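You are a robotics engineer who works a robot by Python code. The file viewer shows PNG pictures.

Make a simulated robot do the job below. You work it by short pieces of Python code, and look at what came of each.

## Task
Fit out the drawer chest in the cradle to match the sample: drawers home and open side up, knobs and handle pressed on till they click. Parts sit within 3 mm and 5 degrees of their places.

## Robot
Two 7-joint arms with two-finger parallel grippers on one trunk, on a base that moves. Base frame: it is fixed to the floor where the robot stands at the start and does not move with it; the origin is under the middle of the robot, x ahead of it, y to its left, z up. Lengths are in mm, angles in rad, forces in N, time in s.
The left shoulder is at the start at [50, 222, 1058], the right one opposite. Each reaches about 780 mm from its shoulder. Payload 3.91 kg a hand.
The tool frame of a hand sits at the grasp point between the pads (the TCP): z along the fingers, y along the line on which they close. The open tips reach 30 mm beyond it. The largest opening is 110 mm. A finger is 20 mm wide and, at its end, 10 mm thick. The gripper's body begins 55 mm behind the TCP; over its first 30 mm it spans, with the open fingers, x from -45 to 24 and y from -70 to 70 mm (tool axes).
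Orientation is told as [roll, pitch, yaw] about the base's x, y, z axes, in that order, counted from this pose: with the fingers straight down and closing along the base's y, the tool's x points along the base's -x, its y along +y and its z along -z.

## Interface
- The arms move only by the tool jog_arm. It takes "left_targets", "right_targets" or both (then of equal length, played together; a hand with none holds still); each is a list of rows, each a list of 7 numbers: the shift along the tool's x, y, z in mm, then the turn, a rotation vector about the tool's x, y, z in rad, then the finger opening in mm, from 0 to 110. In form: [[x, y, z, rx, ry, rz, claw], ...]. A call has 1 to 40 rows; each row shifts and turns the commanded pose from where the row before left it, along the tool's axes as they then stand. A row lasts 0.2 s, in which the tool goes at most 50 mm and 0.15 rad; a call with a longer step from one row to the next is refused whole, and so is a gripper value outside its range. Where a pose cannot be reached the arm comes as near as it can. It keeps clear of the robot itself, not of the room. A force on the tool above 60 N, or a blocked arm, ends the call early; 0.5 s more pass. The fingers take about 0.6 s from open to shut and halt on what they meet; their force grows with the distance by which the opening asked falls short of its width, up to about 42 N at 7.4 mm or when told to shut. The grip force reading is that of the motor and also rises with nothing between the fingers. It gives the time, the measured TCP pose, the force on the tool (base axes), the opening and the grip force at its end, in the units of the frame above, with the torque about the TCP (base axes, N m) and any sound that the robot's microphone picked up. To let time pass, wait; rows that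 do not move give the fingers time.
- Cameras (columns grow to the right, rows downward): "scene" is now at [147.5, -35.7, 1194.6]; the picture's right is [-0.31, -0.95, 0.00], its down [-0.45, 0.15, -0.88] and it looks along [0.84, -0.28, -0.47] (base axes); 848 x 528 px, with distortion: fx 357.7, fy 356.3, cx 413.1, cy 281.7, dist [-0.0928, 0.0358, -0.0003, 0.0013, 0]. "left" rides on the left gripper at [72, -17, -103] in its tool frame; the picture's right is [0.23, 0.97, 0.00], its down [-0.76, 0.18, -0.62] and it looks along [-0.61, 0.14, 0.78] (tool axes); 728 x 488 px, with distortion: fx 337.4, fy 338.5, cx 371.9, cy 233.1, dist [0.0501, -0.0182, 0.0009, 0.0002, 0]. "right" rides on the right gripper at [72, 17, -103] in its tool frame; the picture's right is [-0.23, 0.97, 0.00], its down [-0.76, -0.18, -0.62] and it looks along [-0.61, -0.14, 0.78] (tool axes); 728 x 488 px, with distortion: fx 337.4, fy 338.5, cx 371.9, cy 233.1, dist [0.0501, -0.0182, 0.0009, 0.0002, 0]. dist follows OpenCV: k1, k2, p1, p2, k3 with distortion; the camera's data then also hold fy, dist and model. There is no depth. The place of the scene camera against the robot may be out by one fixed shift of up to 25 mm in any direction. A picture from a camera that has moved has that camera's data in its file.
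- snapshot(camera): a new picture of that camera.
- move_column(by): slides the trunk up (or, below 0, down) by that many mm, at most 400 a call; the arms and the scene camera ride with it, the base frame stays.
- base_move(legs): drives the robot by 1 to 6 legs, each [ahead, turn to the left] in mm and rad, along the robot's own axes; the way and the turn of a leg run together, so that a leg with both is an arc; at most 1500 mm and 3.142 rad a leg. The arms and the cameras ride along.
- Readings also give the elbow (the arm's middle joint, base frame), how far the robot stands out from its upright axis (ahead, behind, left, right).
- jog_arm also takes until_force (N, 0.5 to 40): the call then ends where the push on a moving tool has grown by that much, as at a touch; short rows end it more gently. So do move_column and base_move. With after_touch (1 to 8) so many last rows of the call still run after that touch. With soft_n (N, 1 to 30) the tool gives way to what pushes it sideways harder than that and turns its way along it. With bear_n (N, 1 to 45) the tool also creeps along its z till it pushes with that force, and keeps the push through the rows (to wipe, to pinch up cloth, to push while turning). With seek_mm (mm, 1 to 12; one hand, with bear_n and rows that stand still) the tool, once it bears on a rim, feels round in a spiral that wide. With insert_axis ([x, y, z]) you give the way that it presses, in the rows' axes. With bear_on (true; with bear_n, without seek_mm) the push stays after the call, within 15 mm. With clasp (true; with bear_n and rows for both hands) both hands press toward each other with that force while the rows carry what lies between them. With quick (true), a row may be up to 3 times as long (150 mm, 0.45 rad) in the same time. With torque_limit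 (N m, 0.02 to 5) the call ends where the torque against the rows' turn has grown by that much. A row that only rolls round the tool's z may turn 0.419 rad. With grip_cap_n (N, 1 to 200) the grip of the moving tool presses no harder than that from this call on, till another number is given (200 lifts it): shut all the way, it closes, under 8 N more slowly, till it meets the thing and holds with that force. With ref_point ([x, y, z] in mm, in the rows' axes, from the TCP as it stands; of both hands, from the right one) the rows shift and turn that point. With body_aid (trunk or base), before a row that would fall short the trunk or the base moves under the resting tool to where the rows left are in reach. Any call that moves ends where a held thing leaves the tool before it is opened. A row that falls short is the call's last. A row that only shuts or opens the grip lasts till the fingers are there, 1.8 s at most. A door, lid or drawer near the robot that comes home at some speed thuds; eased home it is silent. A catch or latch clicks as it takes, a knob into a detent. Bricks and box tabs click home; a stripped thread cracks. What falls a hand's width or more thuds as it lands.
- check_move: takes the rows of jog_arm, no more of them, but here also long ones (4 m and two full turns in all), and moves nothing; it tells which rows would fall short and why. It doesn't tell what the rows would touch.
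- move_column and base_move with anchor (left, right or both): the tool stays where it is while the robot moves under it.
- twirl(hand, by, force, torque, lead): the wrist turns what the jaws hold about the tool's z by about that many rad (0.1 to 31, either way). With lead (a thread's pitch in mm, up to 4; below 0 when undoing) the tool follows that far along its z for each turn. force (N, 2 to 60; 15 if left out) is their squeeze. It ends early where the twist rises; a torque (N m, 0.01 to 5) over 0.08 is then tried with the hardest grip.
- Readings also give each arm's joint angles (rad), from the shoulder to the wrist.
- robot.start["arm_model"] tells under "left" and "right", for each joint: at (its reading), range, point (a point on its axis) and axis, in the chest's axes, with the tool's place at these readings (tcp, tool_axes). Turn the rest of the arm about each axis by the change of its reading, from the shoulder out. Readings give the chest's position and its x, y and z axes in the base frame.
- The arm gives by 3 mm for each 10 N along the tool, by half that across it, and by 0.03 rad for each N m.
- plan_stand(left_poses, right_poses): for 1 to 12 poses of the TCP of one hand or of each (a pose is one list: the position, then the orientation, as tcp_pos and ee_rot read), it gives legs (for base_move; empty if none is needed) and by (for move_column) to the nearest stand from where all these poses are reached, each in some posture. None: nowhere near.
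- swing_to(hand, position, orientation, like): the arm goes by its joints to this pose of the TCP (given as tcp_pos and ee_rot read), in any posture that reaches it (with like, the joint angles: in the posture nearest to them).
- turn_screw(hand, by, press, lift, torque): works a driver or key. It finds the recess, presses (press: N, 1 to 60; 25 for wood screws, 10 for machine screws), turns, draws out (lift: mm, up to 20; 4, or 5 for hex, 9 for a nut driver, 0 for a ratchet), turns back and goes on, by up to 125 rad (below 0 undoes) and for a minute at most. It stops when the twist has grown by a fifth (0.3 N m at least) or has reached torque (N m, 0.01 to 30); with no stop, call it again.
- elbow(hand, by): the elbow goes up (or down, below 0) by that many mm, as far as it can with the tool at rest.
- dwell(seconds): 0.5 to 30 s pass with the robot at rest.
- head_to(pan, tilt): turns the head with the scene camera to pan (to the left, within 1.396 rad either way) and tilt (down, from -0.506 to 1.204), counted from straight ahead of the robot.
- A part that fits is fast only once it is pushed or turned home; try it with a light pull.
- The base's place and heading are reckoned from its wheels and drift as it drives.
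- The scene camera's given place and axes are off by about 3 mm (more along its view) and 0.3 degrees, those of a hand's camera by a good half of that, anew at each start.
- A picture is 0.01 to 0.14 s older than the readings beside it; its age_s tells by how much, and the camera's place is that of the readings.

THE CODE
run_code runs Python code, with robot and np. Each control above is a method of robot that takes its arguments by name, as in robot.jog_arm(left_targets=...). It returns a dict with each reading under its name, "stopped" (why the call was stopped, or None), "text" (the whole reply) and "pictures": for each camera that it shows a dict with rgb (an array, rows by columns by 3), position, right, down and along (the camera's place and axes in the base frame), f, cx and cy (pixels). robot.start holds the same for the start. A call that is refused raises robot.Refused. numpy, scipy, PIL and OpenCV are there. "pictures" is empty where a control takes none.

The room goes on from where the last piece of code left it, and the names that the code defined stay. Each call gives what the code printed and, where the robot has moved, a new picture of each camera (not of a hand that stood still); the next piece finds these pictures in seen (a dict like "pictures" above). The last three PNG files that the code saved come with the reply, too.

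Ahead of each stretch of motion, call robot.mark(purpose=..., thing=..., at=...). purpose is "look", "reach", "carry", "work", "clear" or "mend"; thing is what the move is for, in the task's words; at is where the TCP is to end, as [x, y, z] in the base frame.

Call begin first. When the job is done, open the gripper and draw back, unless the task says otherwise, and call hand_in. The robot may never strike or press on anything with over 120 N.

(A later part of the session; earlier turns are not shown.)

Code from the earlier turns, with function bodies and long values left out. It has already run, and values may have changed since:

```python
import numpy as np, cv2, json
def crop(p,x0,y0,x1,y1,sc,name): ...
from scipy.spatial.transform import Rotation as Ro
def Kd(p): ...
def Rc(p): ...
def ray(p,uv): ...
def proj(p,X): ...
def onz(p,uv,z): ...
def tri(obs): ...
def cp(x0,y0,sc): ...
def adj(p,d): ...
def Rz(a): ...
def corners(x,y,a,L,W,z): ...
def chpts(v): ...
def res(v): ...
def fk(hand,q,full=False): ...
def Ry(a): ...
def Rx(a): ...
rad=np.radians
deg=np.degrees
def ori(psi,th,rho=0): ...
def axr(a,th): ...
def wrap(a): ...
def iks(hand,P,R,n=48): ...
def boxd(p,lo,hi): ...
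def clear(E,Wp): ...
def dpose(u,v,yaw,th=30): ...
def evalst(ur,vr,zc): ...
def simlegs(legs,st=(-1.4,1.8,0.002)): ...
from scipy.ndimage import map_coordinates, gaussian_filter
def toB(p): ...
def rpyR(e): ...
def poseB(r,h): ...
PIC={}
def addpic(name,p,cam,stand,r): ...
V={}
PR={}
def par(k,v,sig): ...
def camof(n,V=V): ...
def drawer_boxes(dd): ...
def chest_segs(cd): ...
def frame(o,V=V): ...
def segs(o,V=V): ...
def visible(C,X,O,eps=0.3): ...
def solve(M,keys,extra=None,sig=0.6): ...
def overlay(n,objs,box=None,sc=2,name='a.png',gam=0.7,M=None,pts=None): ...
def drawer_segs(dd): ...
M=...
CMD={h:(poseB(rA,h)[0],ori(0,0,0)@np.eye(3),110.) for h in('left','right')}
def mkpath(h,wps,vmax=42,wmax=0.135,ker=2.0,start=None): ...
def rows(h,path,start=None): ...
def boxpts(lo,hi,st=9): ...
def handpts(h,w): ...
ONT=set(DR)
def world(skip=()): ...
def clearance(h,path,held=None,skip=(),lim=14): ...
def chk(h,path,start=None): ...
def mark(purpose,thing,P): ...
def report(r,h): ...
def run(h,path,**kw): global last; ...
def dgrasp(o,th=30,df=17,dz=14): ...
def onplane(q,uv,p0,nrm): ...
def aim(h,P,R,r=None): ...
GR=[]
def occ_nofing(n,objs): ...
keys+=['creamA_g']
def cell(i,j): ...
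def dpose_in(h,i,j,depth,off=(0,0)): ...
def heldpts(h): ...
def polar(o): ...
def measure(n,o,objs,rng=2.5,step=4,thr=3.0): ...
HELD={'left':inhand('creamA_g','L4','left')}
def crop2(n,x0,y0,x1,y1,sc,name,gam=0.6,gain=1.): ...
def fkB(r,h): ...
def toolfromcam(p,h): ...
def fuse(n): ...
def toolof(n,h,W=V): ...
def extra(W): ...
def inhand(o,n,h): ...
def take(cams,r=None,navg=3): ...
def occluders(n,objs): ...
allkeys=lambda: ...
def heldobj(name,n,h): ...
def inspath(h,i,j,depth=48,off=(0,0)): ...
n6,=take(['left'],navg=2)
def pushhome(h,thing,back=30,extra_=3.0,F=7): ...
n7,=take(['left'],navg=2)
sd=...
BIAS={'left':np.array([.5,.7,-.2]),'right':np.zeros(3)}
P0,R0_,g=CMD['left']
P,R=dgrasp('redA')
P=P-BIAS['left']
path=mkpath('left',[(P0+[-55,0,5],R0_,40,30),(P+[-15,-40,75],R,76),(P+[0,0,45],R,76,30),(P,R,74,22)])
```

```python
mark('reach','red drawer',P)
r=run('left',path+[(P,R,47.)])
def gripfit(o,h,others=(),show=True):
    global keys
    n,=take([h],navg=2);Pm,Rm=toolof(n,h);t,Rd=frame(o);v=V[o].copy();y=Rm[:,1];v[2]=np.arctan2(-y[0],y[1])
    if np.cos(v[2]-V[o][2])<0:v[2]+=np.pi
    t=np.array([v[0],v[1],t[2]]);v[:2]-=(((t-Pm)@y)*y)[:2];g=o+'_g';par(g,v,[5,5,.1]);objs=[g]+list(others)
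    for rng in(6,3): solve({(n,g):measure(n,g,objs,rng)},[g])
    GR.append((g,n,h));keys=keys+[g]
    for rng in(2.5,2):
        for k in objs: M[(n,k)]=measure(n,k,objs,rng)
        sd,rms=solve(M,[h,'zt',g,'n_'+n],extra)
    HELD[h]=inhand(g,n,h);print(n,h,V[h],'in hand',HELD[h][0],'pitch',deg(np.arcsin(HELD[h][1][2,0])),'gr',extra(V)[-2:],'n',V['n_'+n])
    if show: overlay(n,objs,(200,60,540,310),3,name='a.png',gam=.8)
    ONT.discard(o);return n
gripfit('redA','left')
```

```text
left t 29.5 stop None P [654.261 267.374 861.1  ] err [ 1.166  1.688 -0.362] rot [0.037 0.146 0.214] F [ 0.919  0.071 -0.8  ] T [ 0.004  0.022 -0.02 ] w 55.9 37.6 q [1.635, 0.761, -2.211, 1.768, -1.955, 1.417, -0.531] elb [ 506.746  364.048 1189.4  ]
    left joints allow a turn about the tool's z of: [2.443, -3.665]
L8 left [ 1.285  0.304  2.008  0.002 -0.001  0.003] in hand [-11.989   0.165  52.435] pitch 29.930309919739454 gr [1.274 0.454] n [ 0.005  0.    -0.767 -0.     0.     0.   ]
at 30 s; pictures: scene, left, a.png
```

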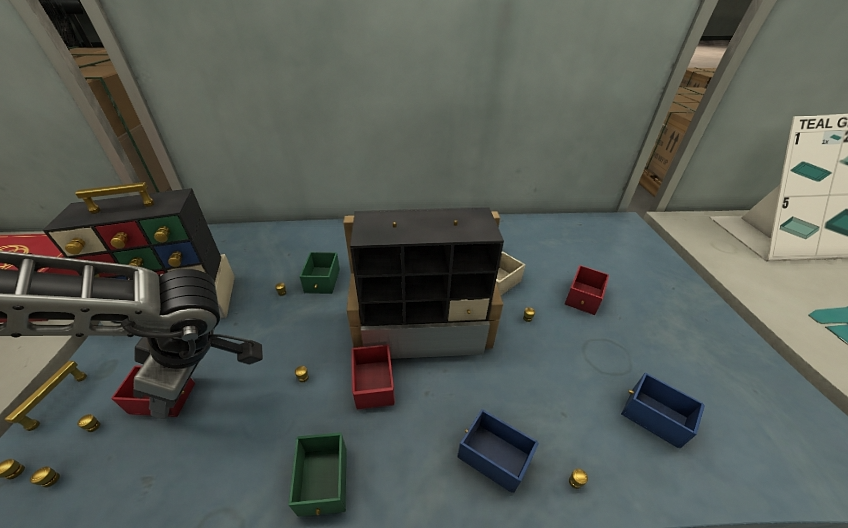

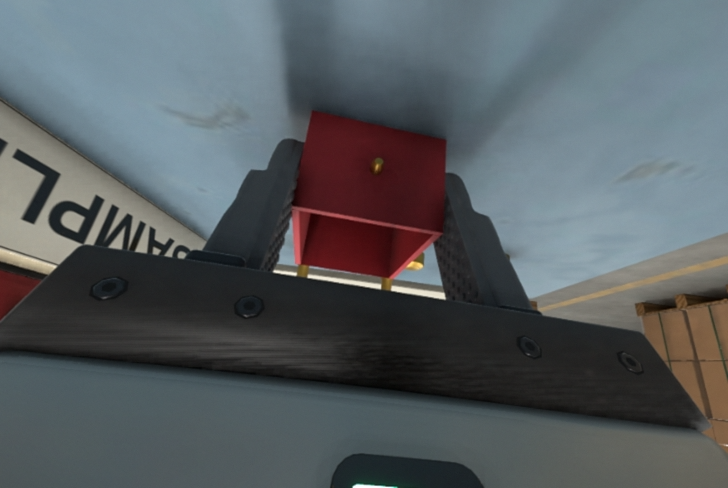

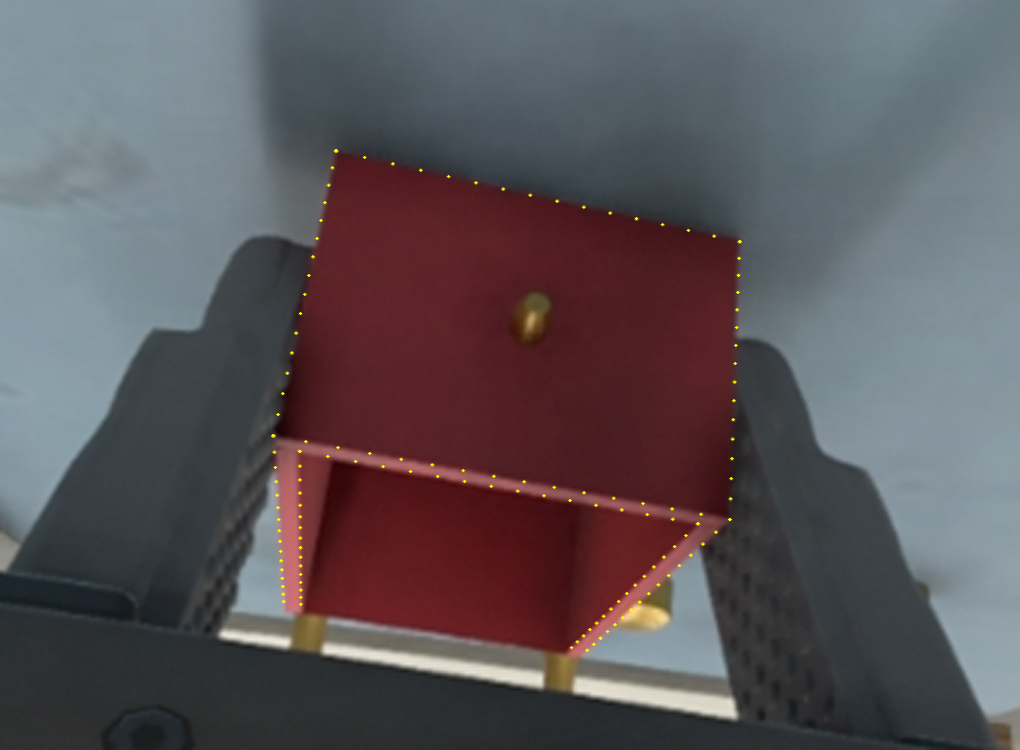

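```python
FILLED={(2,0):'creamA'}
def chestmeas(n,objs,rng):
    m=measure(n,'chest',objs,rng,step=3);bad=[6+4*(3*i+j)+k for (i,j) in FILLED for k in range(4)]
    return m[~np.isin(m[:,0],bad)]
def prefit(h,i,j,others=(),box=(200,60,660,340)):
    n,=take([h],navg=3);heldobj('held',n,h);objs=['held','chest']+list(others)
    for rng in(4,2.5,2):
        M[(n,'chest')]=chestmeas(n,objs,rng)
        for o in others:M[(n,o)]=measure(n,o,objs,rng)
        sd,rms=solve({k:m for k,m in M.items() if k[0]==n},['n_'+n]) if rng>2 else solve(M,[h,'chest','cdim','zt','n_'+n],extra)
        heldobj('held',n,h)
    v0=V['held'].copy();PR['held']=(v0,np.array([.6,.4,.6,.004,.01,.004]))
    for rng in(3,2): solve({(n,'held'):measure(n,'held',objs,rng)},['held'])
    c,Rch=cell(i,j);t,Rd=frame('held')
    print(n,'npts',len(M[(n,'chest')]),'n',V['n_'+n],'held shift',V['held']-v0,'chest',V['chest'],V['cdim'])
    e=Rch.T@(t+Rd@[39,0,21]-c);print('back centre rel. cell',e,'front',Rch.T@(t+Rd@[-39,0,21]-c))
    overlay(n,objs,box,3.5,name='b.png',gam=.5);return e
BIAS['left']=np.array([.7,.9,-.3])
P0,R0_,g=CMD['left'];P,R=dpose_in('left',1,0,-14);P=P-BIAS['left']
path=mkpath('left',[(P0+[0,-5,62],R0_,g,28),(P+[-35,50,0],R,g),(P,R,g,30)])
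cl=clearance('left',path,heldpts('left'));print(cl);t=chk('left',path)['text'];print(t)
assert 'every row' in t and all(v[0]>6 for v in cl.values())
mark('carry','red drawer',dpose_in('left',1,0,48)[0])
r=run('left',path);prefit('left',1,0,['redB'])
```

```text
{('held', 'table'): (7.6, 0), ('held', 'chest'): (9.4, 17)}
every row is in reach
left t 33.7 stop None P [635.24  -97.754 935.8  ] err [ 1.314 -0.166  0.505] rot [ 0.064 -0.093 -0.067] F [-0.066 -0.125 -0.4  ] T [-0.025  0.013  0.02 ] w 55.9 37.9 q [1.712, 0.031, -2.0, 1.843, -2.079, 1.285, -1.178] elb [ 571.592  163.753 1222.8  ]
    left joints allow a turn about the tool's z of: [1.92, -4.887]
L9 npts 30 n [-0.036  0.055 -0.308  0.     0.     0.   ] held shift [-0.42   0.07   0.193 -0.001  0.     0.001] chest [724.182 -96.888  -0.004 890.433] [189.313 148.945  83.308   3.851]
back centre rel. cell [-14.552  -1.425   1.162] front [-92.552  -1.384   1.123]
at 34 s; pictures: scene, left, b.png
```

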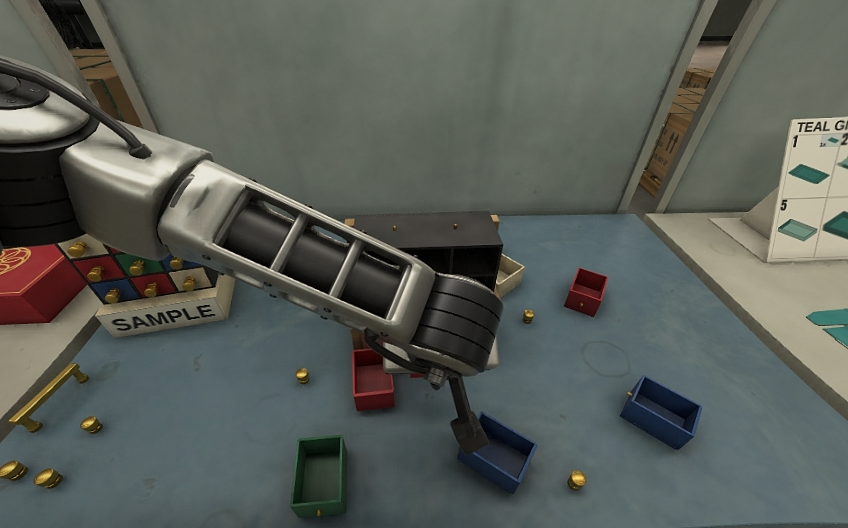

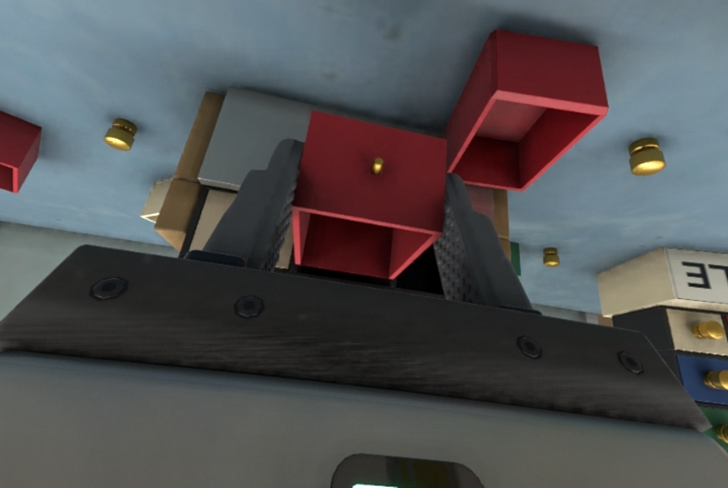

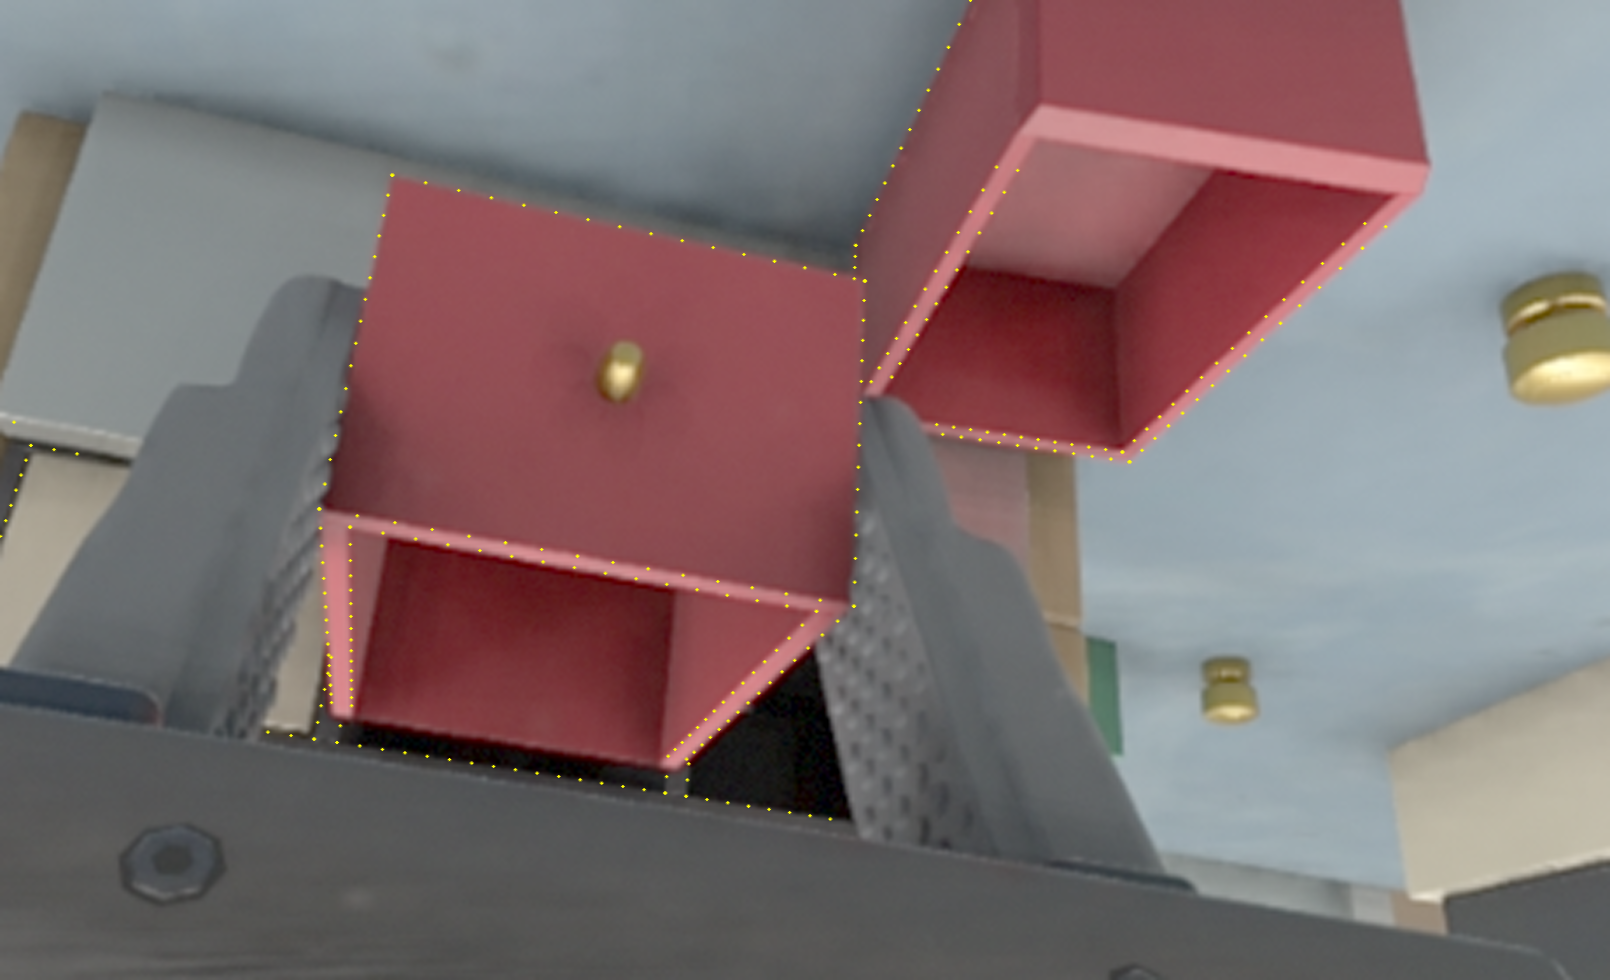

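```python
def insert(h,i,j,name,thing,off=(0,0.3),depth=48):
    r=run(h,inspath(h,i,j,depth,off),until_force=8)
    if r['stopped'] or np.linalg.norm(r[h+'_force'])>7: print('NOT FREE');return None
    r=pushhome(h,thing,extra_=4);FILLED[(i,j)]=name;return r
r=insert('left',1,0,'redA','red drawer',off=(-.2,.5))
```

```text
left t 36.7 stop None P [696.849 -95.798 935.8  ] err [0.358 0.882 1.129] rot [ 0.176 -0.18   0.018] F [-0.778  0.495 -0.4  ] T [-0.02  -0.037  0.   ] w 55.9 38.4 q [1.691, 0.045, -2.004, 1.632, -2.037, 1.183, -1.379] elb [ 573.187  166.749 1219.2  ]
    left joints allow a turn about the tool's z of: [1.745, -5.061]
left t 38.6 stop None P [668.024 -94.865 935.6  ] err [1.532 1.68  0.929] rot [ 0.076 -0.294 -0.039] F [ 0.927  0.387 -0.6  ] T [ 0.01   0.003 -0.01 ] w 25.7 0.0 q [1.703, 0.049, -2.005, 1.74, -2.065, 1.229, -1.281] elb [ 573.886  166.857 1221.1  ]
    left joints allow a turn about the tool's z of: [1.92, -4.887]
left t 40.9 stop None P [702.81  -96.489 935.   ] err [-1.748  0.227  0.329] rot [ 0.08   0.336 -0.04 ] F [-4.63   0.784  0.4  ] T [0.038 0.116 0.   ] w 25.7 0.1 q [1.686, 0.042, -2.0, 1.6, -2.023, 1.175, -1.408] elb [ 572.618  165.529 1219.6  ]
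    left joints allow a turn about the tool's z of: [1.745, -5.061]
tip rel. face 2.2507993446067083
at 41 s; pictures: scene, left
```

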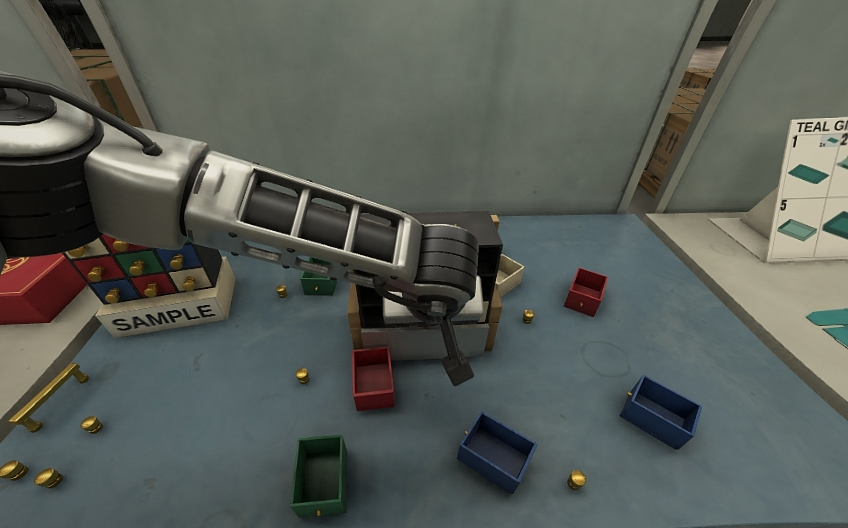

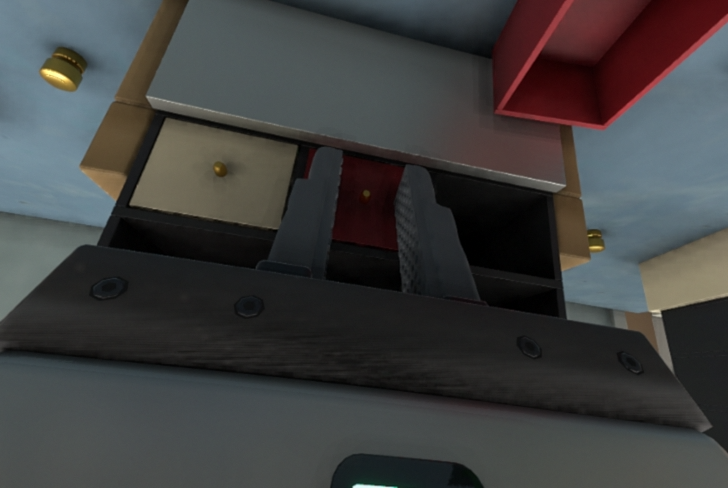

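```python
n,=take(['left'],navg=2)
c0=V['chest'].copy()
for rng in(3,2):
    M[(n,'chest')]=chestmeas(n,['chest','redB'],rng);M[(n,'redB')]=measure(n,'redB',['chest','redB'],rng)
    sd,rms=solve(M,allkeys(),extra)
print(V['chest']-c0,V['n_'+n],V['redB'])
q=camof(n);t,Rch=frame('chest')
print('lip',(onz(q,np.array([(146,96),(565,186)],float),t[2])-t)@Rch)
t,Rd=frame('redB');R=ori(1.5,15);tip=t+Rd@[-39+16,0,15];P=tip-30*R[:,2]-BIAS['left'];PgB,RgB=P,R
P0,R0_,g=CMD['left']
path=mkpath('left',[(P0+[-28,0,0],R0_,36,25),(P+[-14,-5,62],R,74,30),(P+[-2,0,35],R,74,25),(P,R,72,20)])
print(P,len(path),clearance('left',path));print(chk('left',path)['text'])
Rd2=Rz(rad(181.5));HELD['left']=(R.T@(t-P-BIAS['left']),R.T@Rd2)
def turnpath(P0,R0_,g):
    P,R=dpose_in('left',1,2,-14);P=P-BIAS['left']
    return mkpath('left',[(P0+[-22,0,45],R0_,g,22),(P0+[-75,-5,95],Rz(rad(40))@R0_,g),(P+[-45,35,-25],Rz(rad(110))@R0_,g),(P+[-25,5,0],R,g),(P,R,g,25)],start=(P0,R0_,g))
p2=turnpath(P,R,47.);print(len(p2),clearance('left',p2,heldpts('left'),skip=['redB']))
Pe,Re=dpose_in('left',1,2,42);print(Pe,clearance('left',[(Pe,Re,56.)],skip=['redB']))
full=path[2::3]+[path[-1]]+p2+[(Pe,Re,47.)];print(len(full),chk('left',full)['text'])
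```

```text
[-0.01  -0.04   0.001  0.413] [-0.271 -0.133 -0.359 -0.    -0.    -0.   ] [670.492 -16.348   3.225]
lip [[ -3.959 -97.843   0.   ]
 [ -3.864  98.636   0.   ]]
[684.95 -15.53 865.98] 9 {('fing', 'chest'): (2.1, 0), ('fing', 'redB'): (6.5, 8), ('body', 'chest'): (8.2, 8), ('fing', 'table'): (12.7, 8)}
every row is in reach
29 {('body', 'chest'): (10.7, 0), ('held', 'table'): (5.4, 0), ('held', 'chest'): (11.3, 0)}
[ 711.969  -98.205 1036.657] {('fing', 'chest'): (1.6, 0)}
34 every row is in reach
at 41 s; pictures: scene
```

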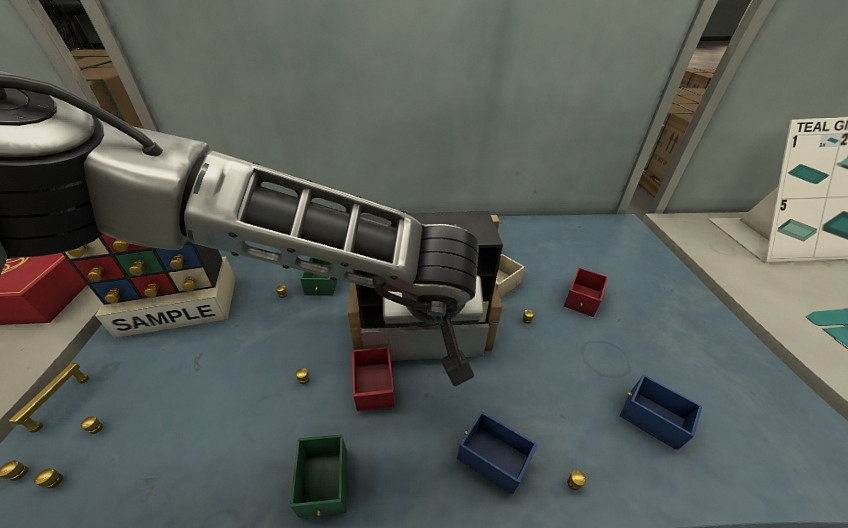

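```python
mark('reach','red drawer',PgB)
r=run('left',path+[(PgB,RgB,47.)])
gripfit('redB','left',['chest'])
```

```text
left t 43.6 stop None P [685.486 -14.998 864.7  ] err [ 0.536  0.531 -1.28 ] rot [ 0.048  0.276 -0.053] F [ 0.691 -0.208  0.3  ] T [-0.007 -0.012  0.01 ] w 55.8 38.2 q [1.571, 0.265, -2.044, 1.635, -1.894, 1.072, -1.602] elb [ 570.684  232.895 1182.7  ]
    left joints allow a turn about the tool's z of: [1.396, -5.236]
L11 left [ 1.192  0.348  1.822  0.002 -0.001  0.003] in hand [25.87  -0.085 38.701] pitch -14.721829632037979 gr [-0.054 -0.782] n [ 0.003  0.002  0.136  0.    -0.     0.   ]
at 44 s; pictures: scene, left, a.png
```

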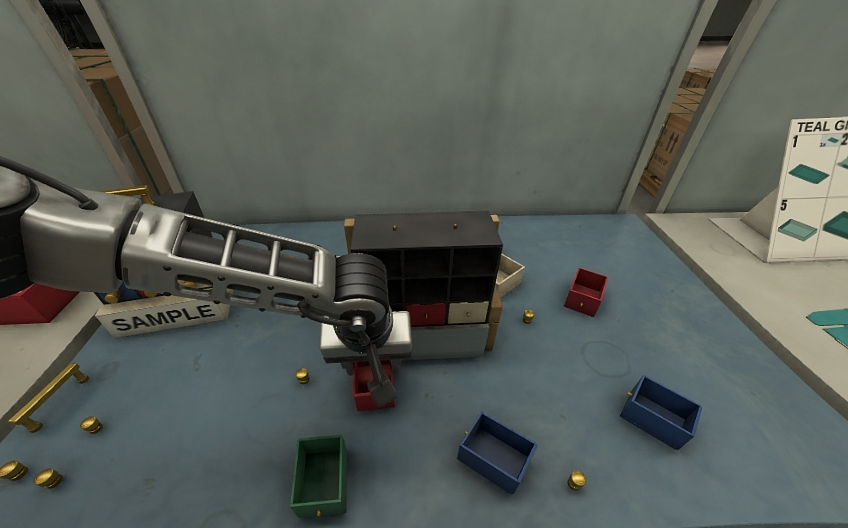

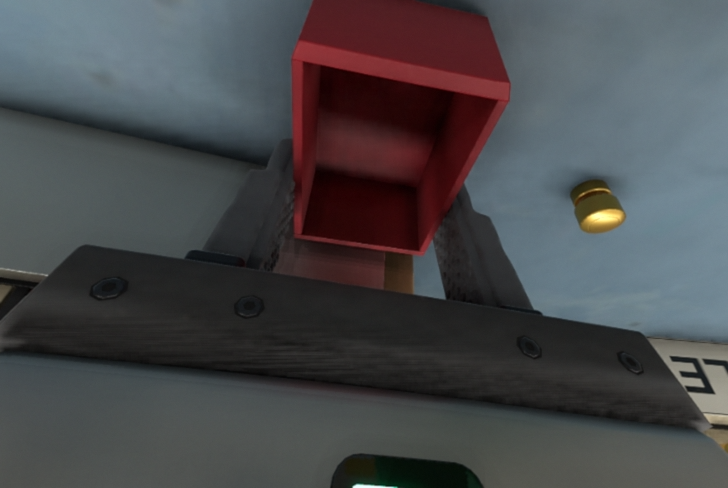

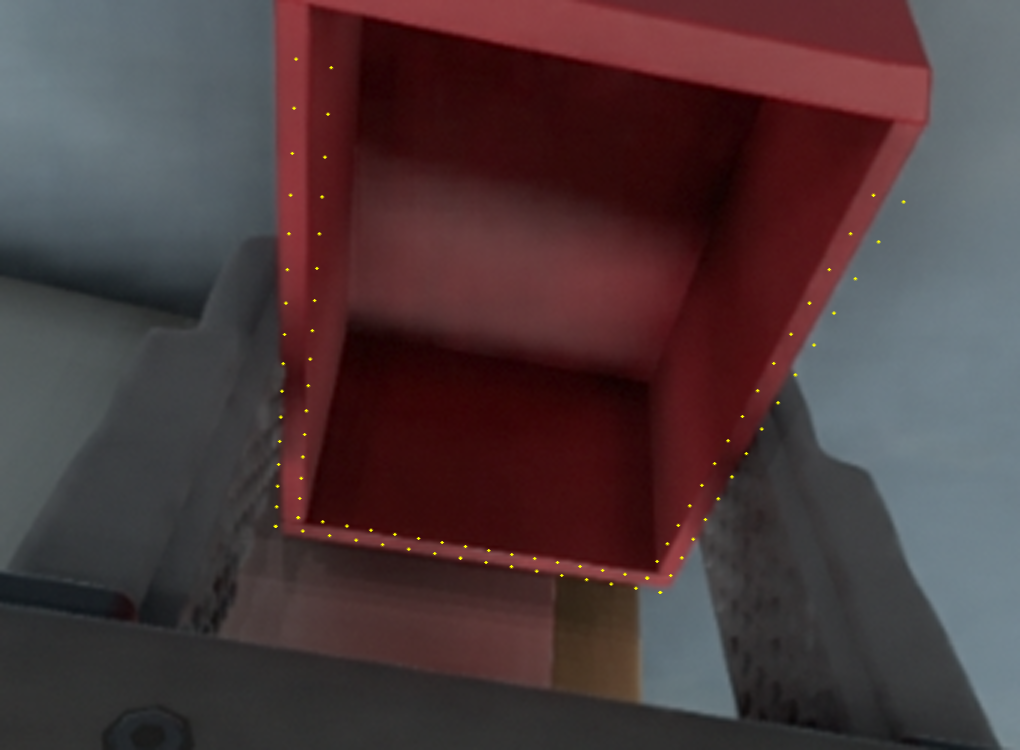

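```python
n='L11';GR.pop();del M[(n,'redB_g')],M[(n,'chest')];keys.remove('redB_g');V['n_'+n][:]=0
sd,rms=solve(M,allkeys(),extra);print(V['left'],V['zt'],V['chest'])
def freefit(g,n,h,objs,rngs=(8,5,3,2),box=(200,0,560,310)):
    for rng in rngs: solve({(n,g):measure(n,g,objs,rng)},[g])
    HELD[h]=inhand(g,n,h);print(V[g],'in hand',HELD[h][0],'yaw',deg(np.arcsin(HELD[h][1][1,0])),'roll',deg(np.arcsin(HELD[h][1][1,2])),'pitch',deg(np.arcsin(HELD[h][1][2,0])))
    overlay(n,objs,box,3,name='a.png',gam=.7)
v=V['redB'];par('held',[v[0],v[1],V['zt'][0],0,0,v[2]-0.02],[3,3,.5,.003,.003,.05])
freefit('held',n,'left',['held'])
q=camof(n);t,Rd=frame('held')
print((onz(q,np.array([(292.5,60),(509.5,100.5),(303,61.5),(497,101)]),t[2]+42)-t)@Rd)
```

```text
[ 1.192  0.348  1.824  0.002 -0.001  0.003] [821.702] [724.171 -96.927  -0.003 890.846]
[669.891 -16.736 821.73    0.001  -0.      3.212] in hand [26.049 -0.702 38.479] yaw -2.5898060980877675 roll 0.06332236661310181 pitch -14.719141833727885
[[ 35.616  27.489  41.972]
 [ 36.375 -28.262  42.011]
 [ 35.789  24.955  41.974]
 [ 35.632 -25.242  42.009]]
at 44 s; pictures: a.png
```

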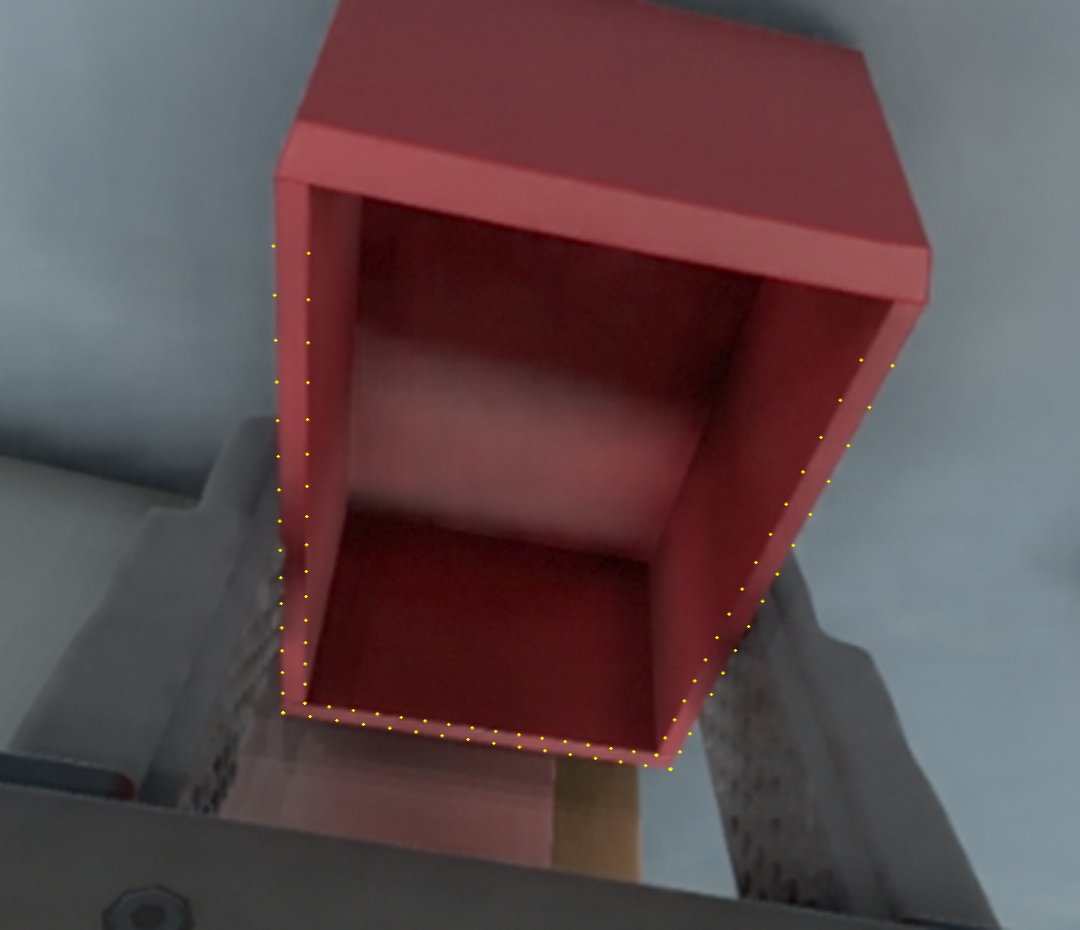

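```python
_ds=drawer_segs;_pl=polar
def drawer_segs(dd): return np.concatenate([_ds(dd),[[[36,-25,dd[2]],[36,25,dd[2]]]]])
def polar(o):
    D=_pl(o);return D if o=='chest' else np.vstack([D,frame(o)[1][:,0]])
P0,R0_,g=CMD['left'];p2=turnpath(P0,R0_,g)
cl=clearance('left',p2,heldpts('left'));print(cl);t=chk('left',p2)['text'];print(t)
assert 'every row' in t and all(v[0]>4 for v in cl.values())
mark('carry','red drawer',dpose_in('left',1,2,40)[0])
r=run('left',p2)
n,=take(['left']);heldobj('held',n,'left');overlay(n,['held','chest','greenA','blueA'],None,2,name='a.png',gam=.7)
```

```text
{('body', 'chest'): (10.6, 0), ('held', 'table'): (5.1, 0), ('held', 'chest'): (10.1, 0)}
every row is in reach
left t 49.9 stop None P [ 656.491  -96.814 1037.9  ] err [1.441 0.731 1.082] rot [ 0.017  0.165 -0.381] F [-0.008 -0.316 -0.8  ] T [-0.003  0.01  -0.02 ] w 55.8 38.6 q [1.792, 0.007, -1.794, 1.187, -1.052, 1.576, 1.073] elb [ 570.148  150.662 1249.2  ]
    left joints allow a turn about the tool's z of: [4.014, -2.269]
at 50 s; pictures: scene, left, a.png
```

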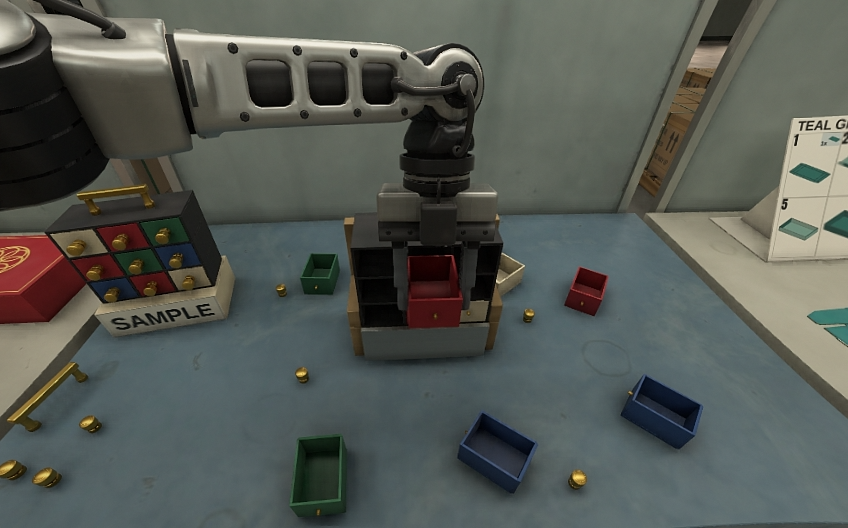

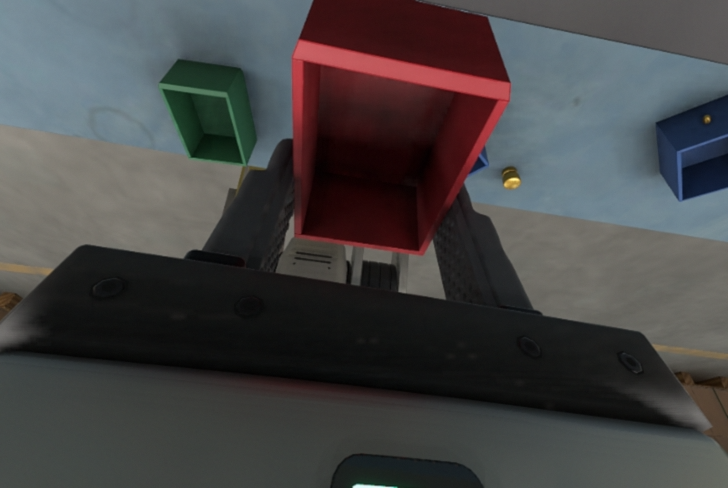

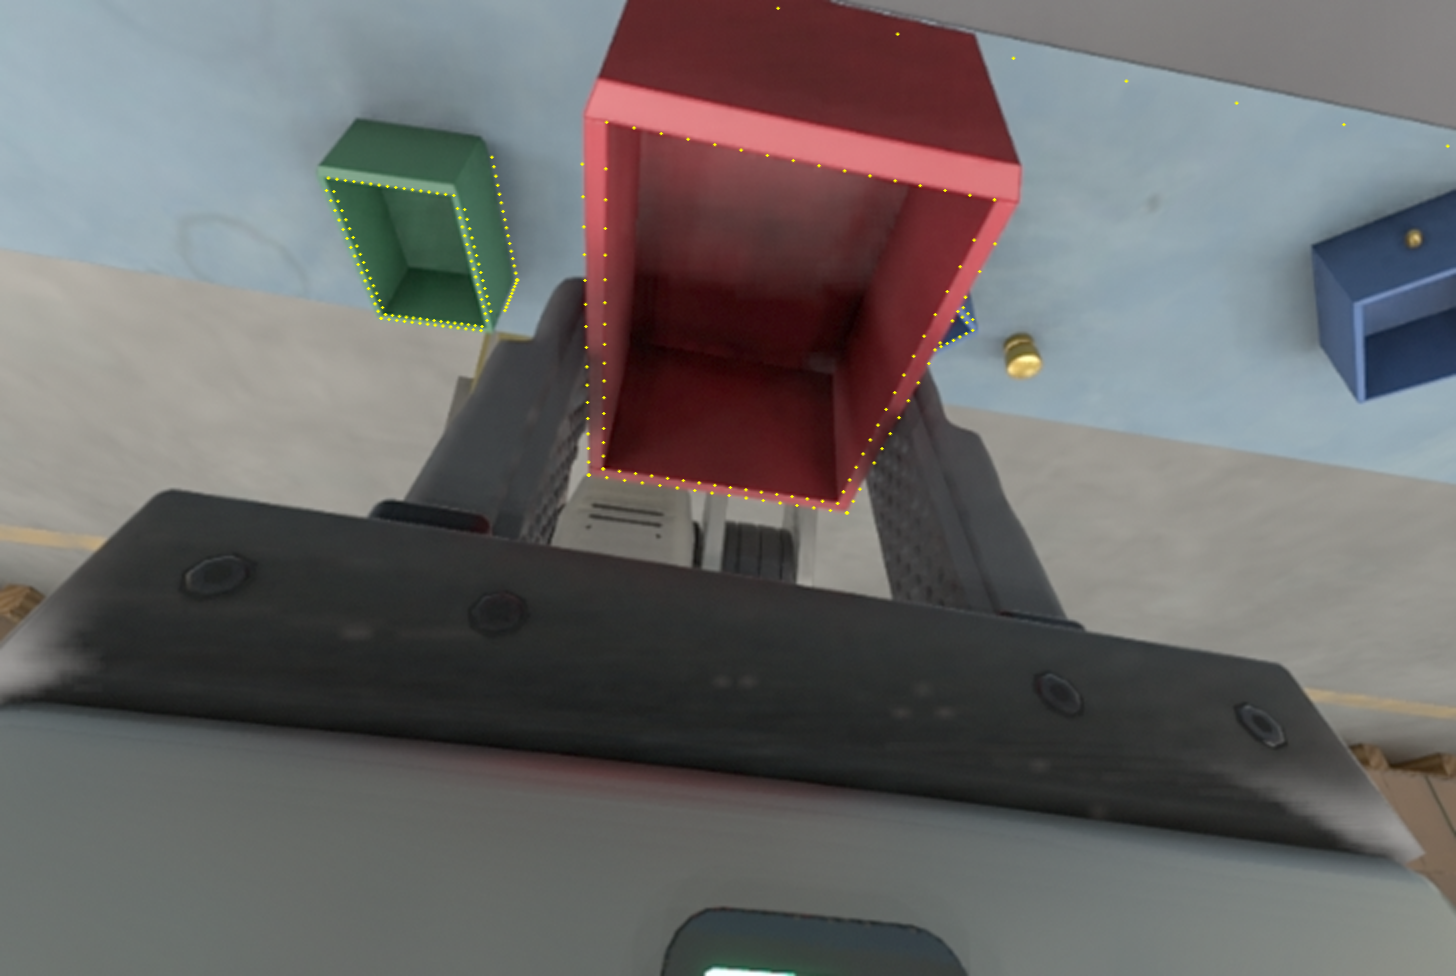

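```python
nL=n;nS,=take(['scene'],navg=4)
def frame(o,V=V):
    if o.startswith('chest'): v=V[o];return np.array([v[0],v[1],V['chest'][3]]),Rz(v[2])
    v=V[o]
    if len(v)==6: return v[:3],Ro.from_rotvec([0,0,v[5]]).as_matrix()@Ro.from_rotvec([v[3],v[4],0]).as_matrix()
    return np.array([v[0],v[1],V['zt'][0]]),Rz(v[2])
def segs(o,V=V):
    t,R=frame(o,V);return (chest_segs(V['cdim']) if o.startswith('chest') else drawer_segs(V['ddim']))@R.T+t
def polar(o):
    t,R=frame(o)
    if o.startswith('chest'): D=[[0,0,0]]*6+[[0,0,1],[0,-1,0],[0,1,0],[0,0,0]]*9
    else:
        D=[]
        for sy in(-1,1): D+=[[0,0,0],[0,sy,0],[0,0,0],[0,0,0]]
        D+=[[1,0,0],[-1,0,0],[0,0,0],[1,0,0]]
    return np.array(D,float)@R.T
# the chest before the first push is its own unknown
par('chest0',V['chest'][:3],[10,10,.05]);keys=keys+['chest0']
for k in list(M):
    if k[1]=='chest' and int(k[0][1:])<=6: M[(k[0],'chest0')]=M.pop(k)
ob=['held','chest','greenA','blueA','blueB']
m=measure(nL,'chest',ob,14);M[(nL,'chest')]=m[m[:,0]==0]
obS=['held','chest','greenA','blueA','blueB','redC','greenB']
for rng in(3,2):
    for o in ob[2:]:M[(nL,o)]=measure(nL,o,ob,rng)
    for o in obS[2:]:M[(nS,o)]=measure(nS,o,obS,rng)
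    M[(nS,'chest')]=chestmeas(nS,obS,2)
    sd,rms=solve(M,allkeys(),extra);heldobj('held',nL,'left')
for k in ['left','zt','ddim','chest0','chest','cdim','n_'+nL,'n_'+nS]:print(k,V[k],sd[k])
overlay(nL,ob,(130,0,728,270),2.5,name='a.png',gam=.7);overlay(nS,obS,(330,200,530,370),7,name='b.png',gam=.5)
```

```text
left [ 1.18   0.452  2.206  0.002 -0.001  0.003] [0.171 0.764 0.396 0.001 0.001 0.001]
zt [821.643] [0.84]
ddim [78.    56.115 41.997  2.978] [0.001 0.082 0.091 0.037]
chest0 [724.197 -96.774  -0.006] [0.263 0.205 0.002]
chest [724.962 -96.698  -0.001 890.717] [0.292 0.214 0.002 0.809]
cdim [189.2   149.143  83.085   3.859] [0.25  0.269 0.462 0.063]
n_L12 [-0.079 -0.348 -0.544 -0.    -0.     0.   ] [0.307 0.284 0.242 0.001 0.001 0.001]
n_S13 [-0.009  0.125 -0.204 -0.     0.    -0.   ] [0.403 0.408 0.384 0.001 0.001 0.001]
at 50 s; pictures: a.png, b.png
```

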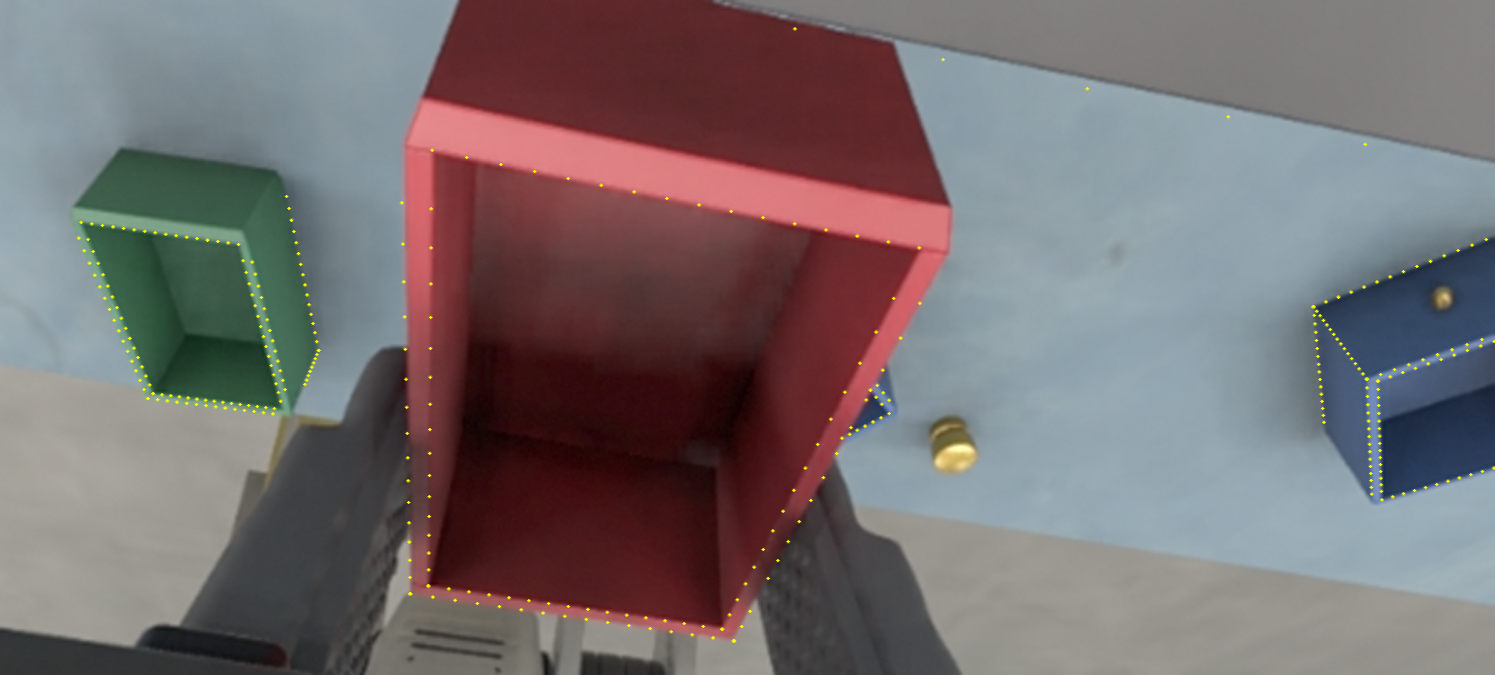

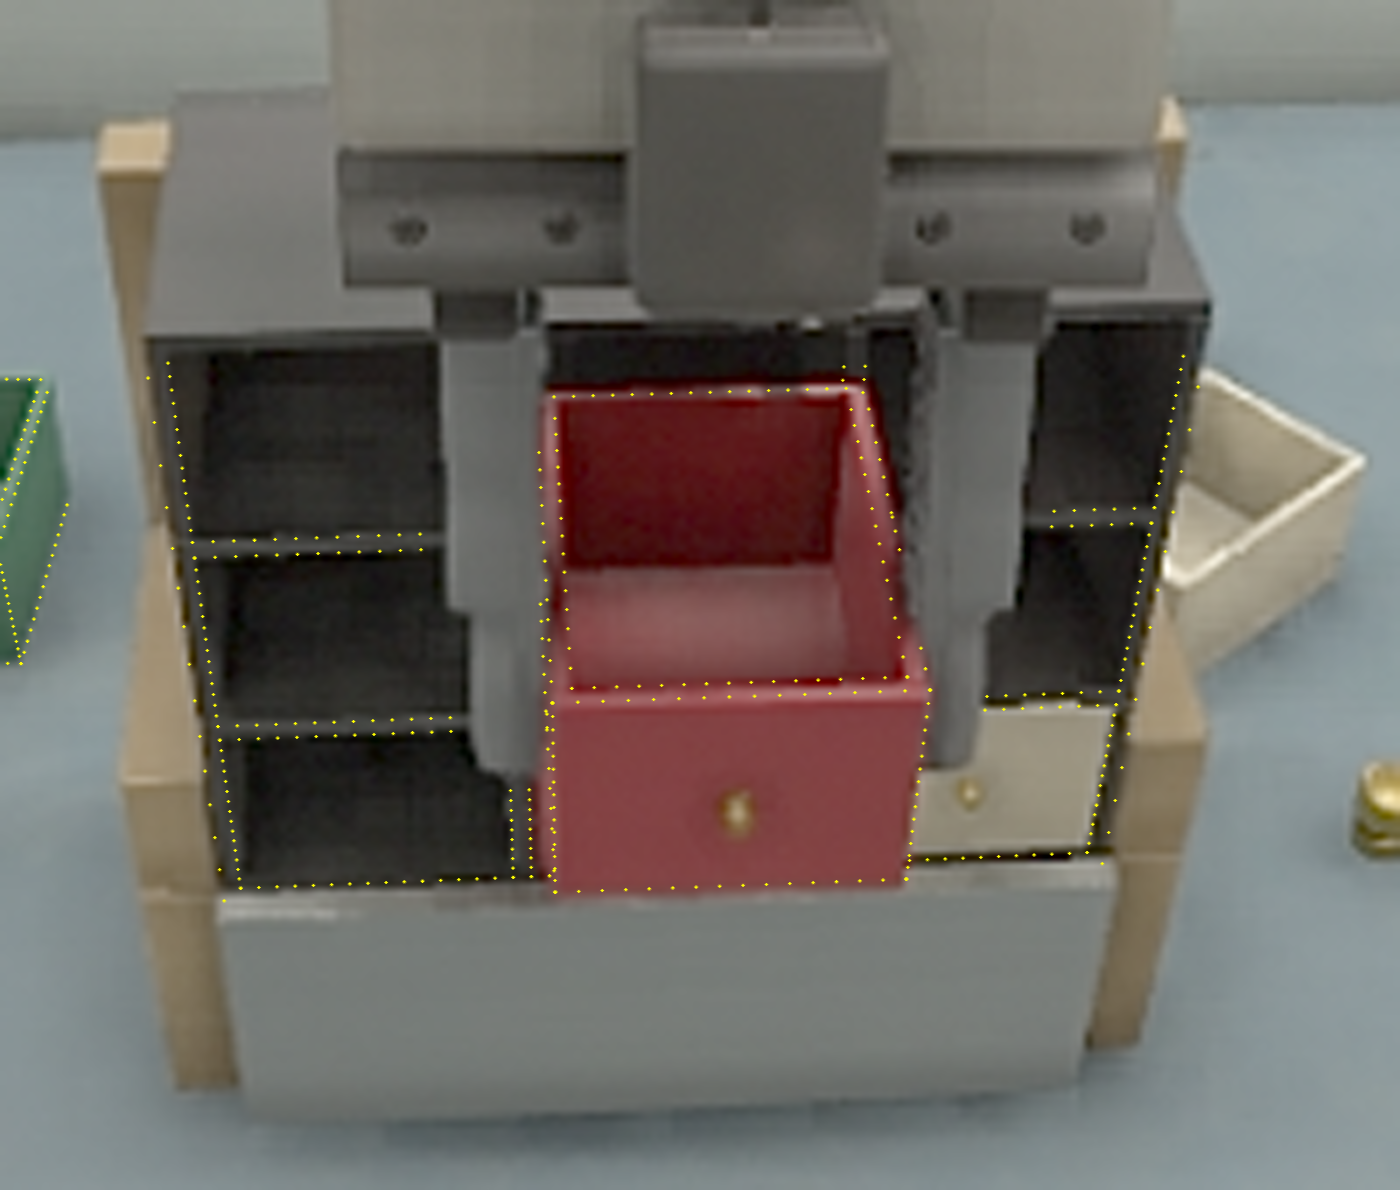

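```python
par('ctilt',[0,0],[.02,.01]);keys=keys+['ctilt']
def frame(o,V=V):
    if o.startswith('chest'): v=V[o];return np.array([v[0],v[1],V['chest'][3]]),Rz(v[2])@Ry(V['ctilt'][0])@Rx(V['ctilt'][1])
    v=V[o]
    if len(v)==6: return v[:3],Ro.from_rotvec([0,0,v[5]]).as_matrix()@Ro.from_rotvec([v[3],v[4],0]).as_matrix()
    return np.array([v[0],v[1],V['zt'][0]]),Rz(v[2])
print(M[(nL,'chest')])
m=measure(nL,'chest',ob,16,thr=8);M[(nL,'chest')]=m[m[:,0]==0];print(len(M[(nL,'chest')]))
def resid(n,o):
    m=M[(n,o)];S=segs(o)[m[:,0].astype(int)];X=S[:,0]+m[:,1:2]*(S[:,1]-S[:,0]);return ((proj(camof(n),X)-m[:,2:4])*m[:,4:6]).sum(1)
print(resid(nL,'chest'))
sd,rms=solve(M,allkeys(),extra,sig=3);sd,rms=solve(M,allkeys(),extra)
for k in ['left','zt','ddim','chest0','chest','ctilt','cdim','n_'+nL,'n_'+nS]:print(k,V[k],sd[k])
for k in M:
    if k[1].startswith('chest') and len(M[k]):e=resid(*k);print(k,len(e),round(e.mean(),2),round(np.median(np.abs(e)),2))
```

```text
[]
0
[]
left [ 1.144  0.612  2.13   0.002 -0.001  0.003] [0.174 0.774 0.4   0.001 0.001 0.001]
zt [821.782] [0.847]
ddim [78.    56.112 42.005  2.979] [0.001 0.082 0.091 0.037]
chest0 [724.044 -96.766  -0.006] [0.295 0.214 0.002]
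chest [724.801 -96.698  -0.001 890.911] [0.315 0.217 0.002 0.824]
ctilt [0.003 0.   ] [0.002 0.001]
cdim [189.237 148.923  83.182   3.869] [0.25  0.321 0.475 0.063]
n_L12 [-0.094 -0.338 -0.55  -0.    -0.     0.   ] [0.308 0.284 0.244 0.001 0.001 0.001]
n_S13 [-0.009  0.115 -0.206 -0.     0.    -0.   ] [0.403 0.408 0.384 0.001 0.001 0.001]
('L7', 'chest') 137 0.01 0.22
('L9', 'chest') 30 -0.24 0.12
('L10', 'chest') 82 -0.02 0.18
('S0', 'chest0') 262 0.09 0.24
('S2', 'chest0') 342 0.05 0.32
('R2', 'chest0') 270 0.11 0.43
('L2', 'chest0') 231 0.15 0.23
('L5', 'chest0') 81 0.29 0.25
('L6', 'chest0') 138 0.01 0.21
('S13', 'chest') 141 -0.04 0.29
at 50 s; pictures: none, as the robot has not moved
```

```python
q=camof(nL);A,B=segs('chest')[0];ts=np.linspace(0.05,.95,61);X=A+ts[:,None]*(B-A);U=proj(q,X);T=proj(q,X+(B-A)*.01)-U;T/=np.linalg.norm(T,axis=1)[:,None];N=np.c_[-T[:,1],T[:,0]];im=PIC[nL]['im'];mm=[]
for i in np.where((U[:,0]>500)&(U[:,0]<715)&(U[:,1]>10))[0]:
    ss=np.arange(-14,14,.25);G=U[i]+ss[:,None]*N[i];pr=map_coordinates(im[...,2],[G[:,1],G[:,0]],order=1,mode='nearest');g=np.abs(pr[4:]-pr[:-4]);j=g.argmax();mm.append((0,ts[i],*(U[i]+ss[j+2]*N[i]),*N[i],1))
M[(nL,'chest')]=np.array(mm);print(resid(nL,'chest'))
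sd,rms=solve(M,allkeys(),extra,sig=3);sd,rms=solve(M,allkeys(),extra);print(resid(nL,'chest'))
for k in ['left','zt','ddim','chest0','chest','ctilt','cdim','n_'+nL,'n_'+nS]:print(k,V[k],sd[k])
for k in M:
    if k[1].startswith('chest') and len(M[k]):e=resid(*k);print(k,len(e),round(e.mean(),2),round(np.median(np.abs(e)),2))
heldobj('held',nL,'left');v0=V['held'].copy();PR['held']=(v0,np.array([.6,.6,.6,.004,.01,.01]))
for rng in(3,2): solve({(nL,'held'):measure(nL,'held',ob,rng),(nS,'held'):measure(nS,'held',obS,2)},['held'])
c,Rch=cell(1,2);t,Rd=frame('held');print(V['held']-v0,'back',Rch.T@(t+Rd@[39,0,21]-c),'front',Rch.T@(t+Rd@[-39,0,21]-c))
```

```text
[-1.   -0.75 -1.   -0.75 -1.25 -0.75 -1.25 -0.75 -1.25 -1.5  -1.25 -1.5  -1.   -1.5  -1.75 -1.25 -1.5 ]
[ 0.056  0.321  0.085  0.35  -0.136  0.378 -0.107  0.407 -0.078 -0.314 -0.05  -0.285  0.229 -0.256 -0.491  0.023 -0.212]
left [ 1.131  0.741  2.123  0.002 -0.001  0.003] [0.169 0.734 0.399 0.001 0.001 0.001]
zt [821.873] [0.83]
ddim [78.    56.11  42.008  2.98 ] [0.001 0.082 0.091 0.037]
chest0 [724.032 -96.78   -0.006] [0.295 0.213 0.002]
chest [724.813 -96.691  -0.002 891.01 ] [0.305 0.217 0.002 0.805]
ctilt [0.004 0.   ] [0.002 0.001]
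cdim [189.264 148.852  83.211   3.866] [0.247 0.299 0.472 0.063]
n_L12 [-0.12  -0.326 -0.526 -0.    -0.001  0.   ] [0.301 0.283 0.24  0.001 0.001 0.001]
n_S13 [-0.011  0.117 -0.198 -0.     0.    -0.   ] [0.403 0.408 0.384 0.001 0.001 0.001]
('L7', 'chest') 137 0.01 0.24
('L9', 'chest') 30 -0.24 0.12
('L10', 'chest') 82 -0.02 0.2
('S0', 'chest0') 262 0.09 0.25
('S2', 'chest0') 342 0.05 0.32
('R2', 'chest0') 270 0.12 0.43
('L2', 'chest0') 231 0.16 0.24
('L5', 'chest0') 81 0.29 0.25
('L6', 'chest0') 138 0.01 0.21
('L12', 'chest') 17 -0.0 0.23
('S13', 'chest') 141 -0.03 0.28
[-0.579 -0.065 -0.25   0.001  0.002 -0.003] back [-15.689  -1.635   0.696] front [-93.684  -0.795   0.671]
at 50 s; pictures: none, as the robot has not moved
```

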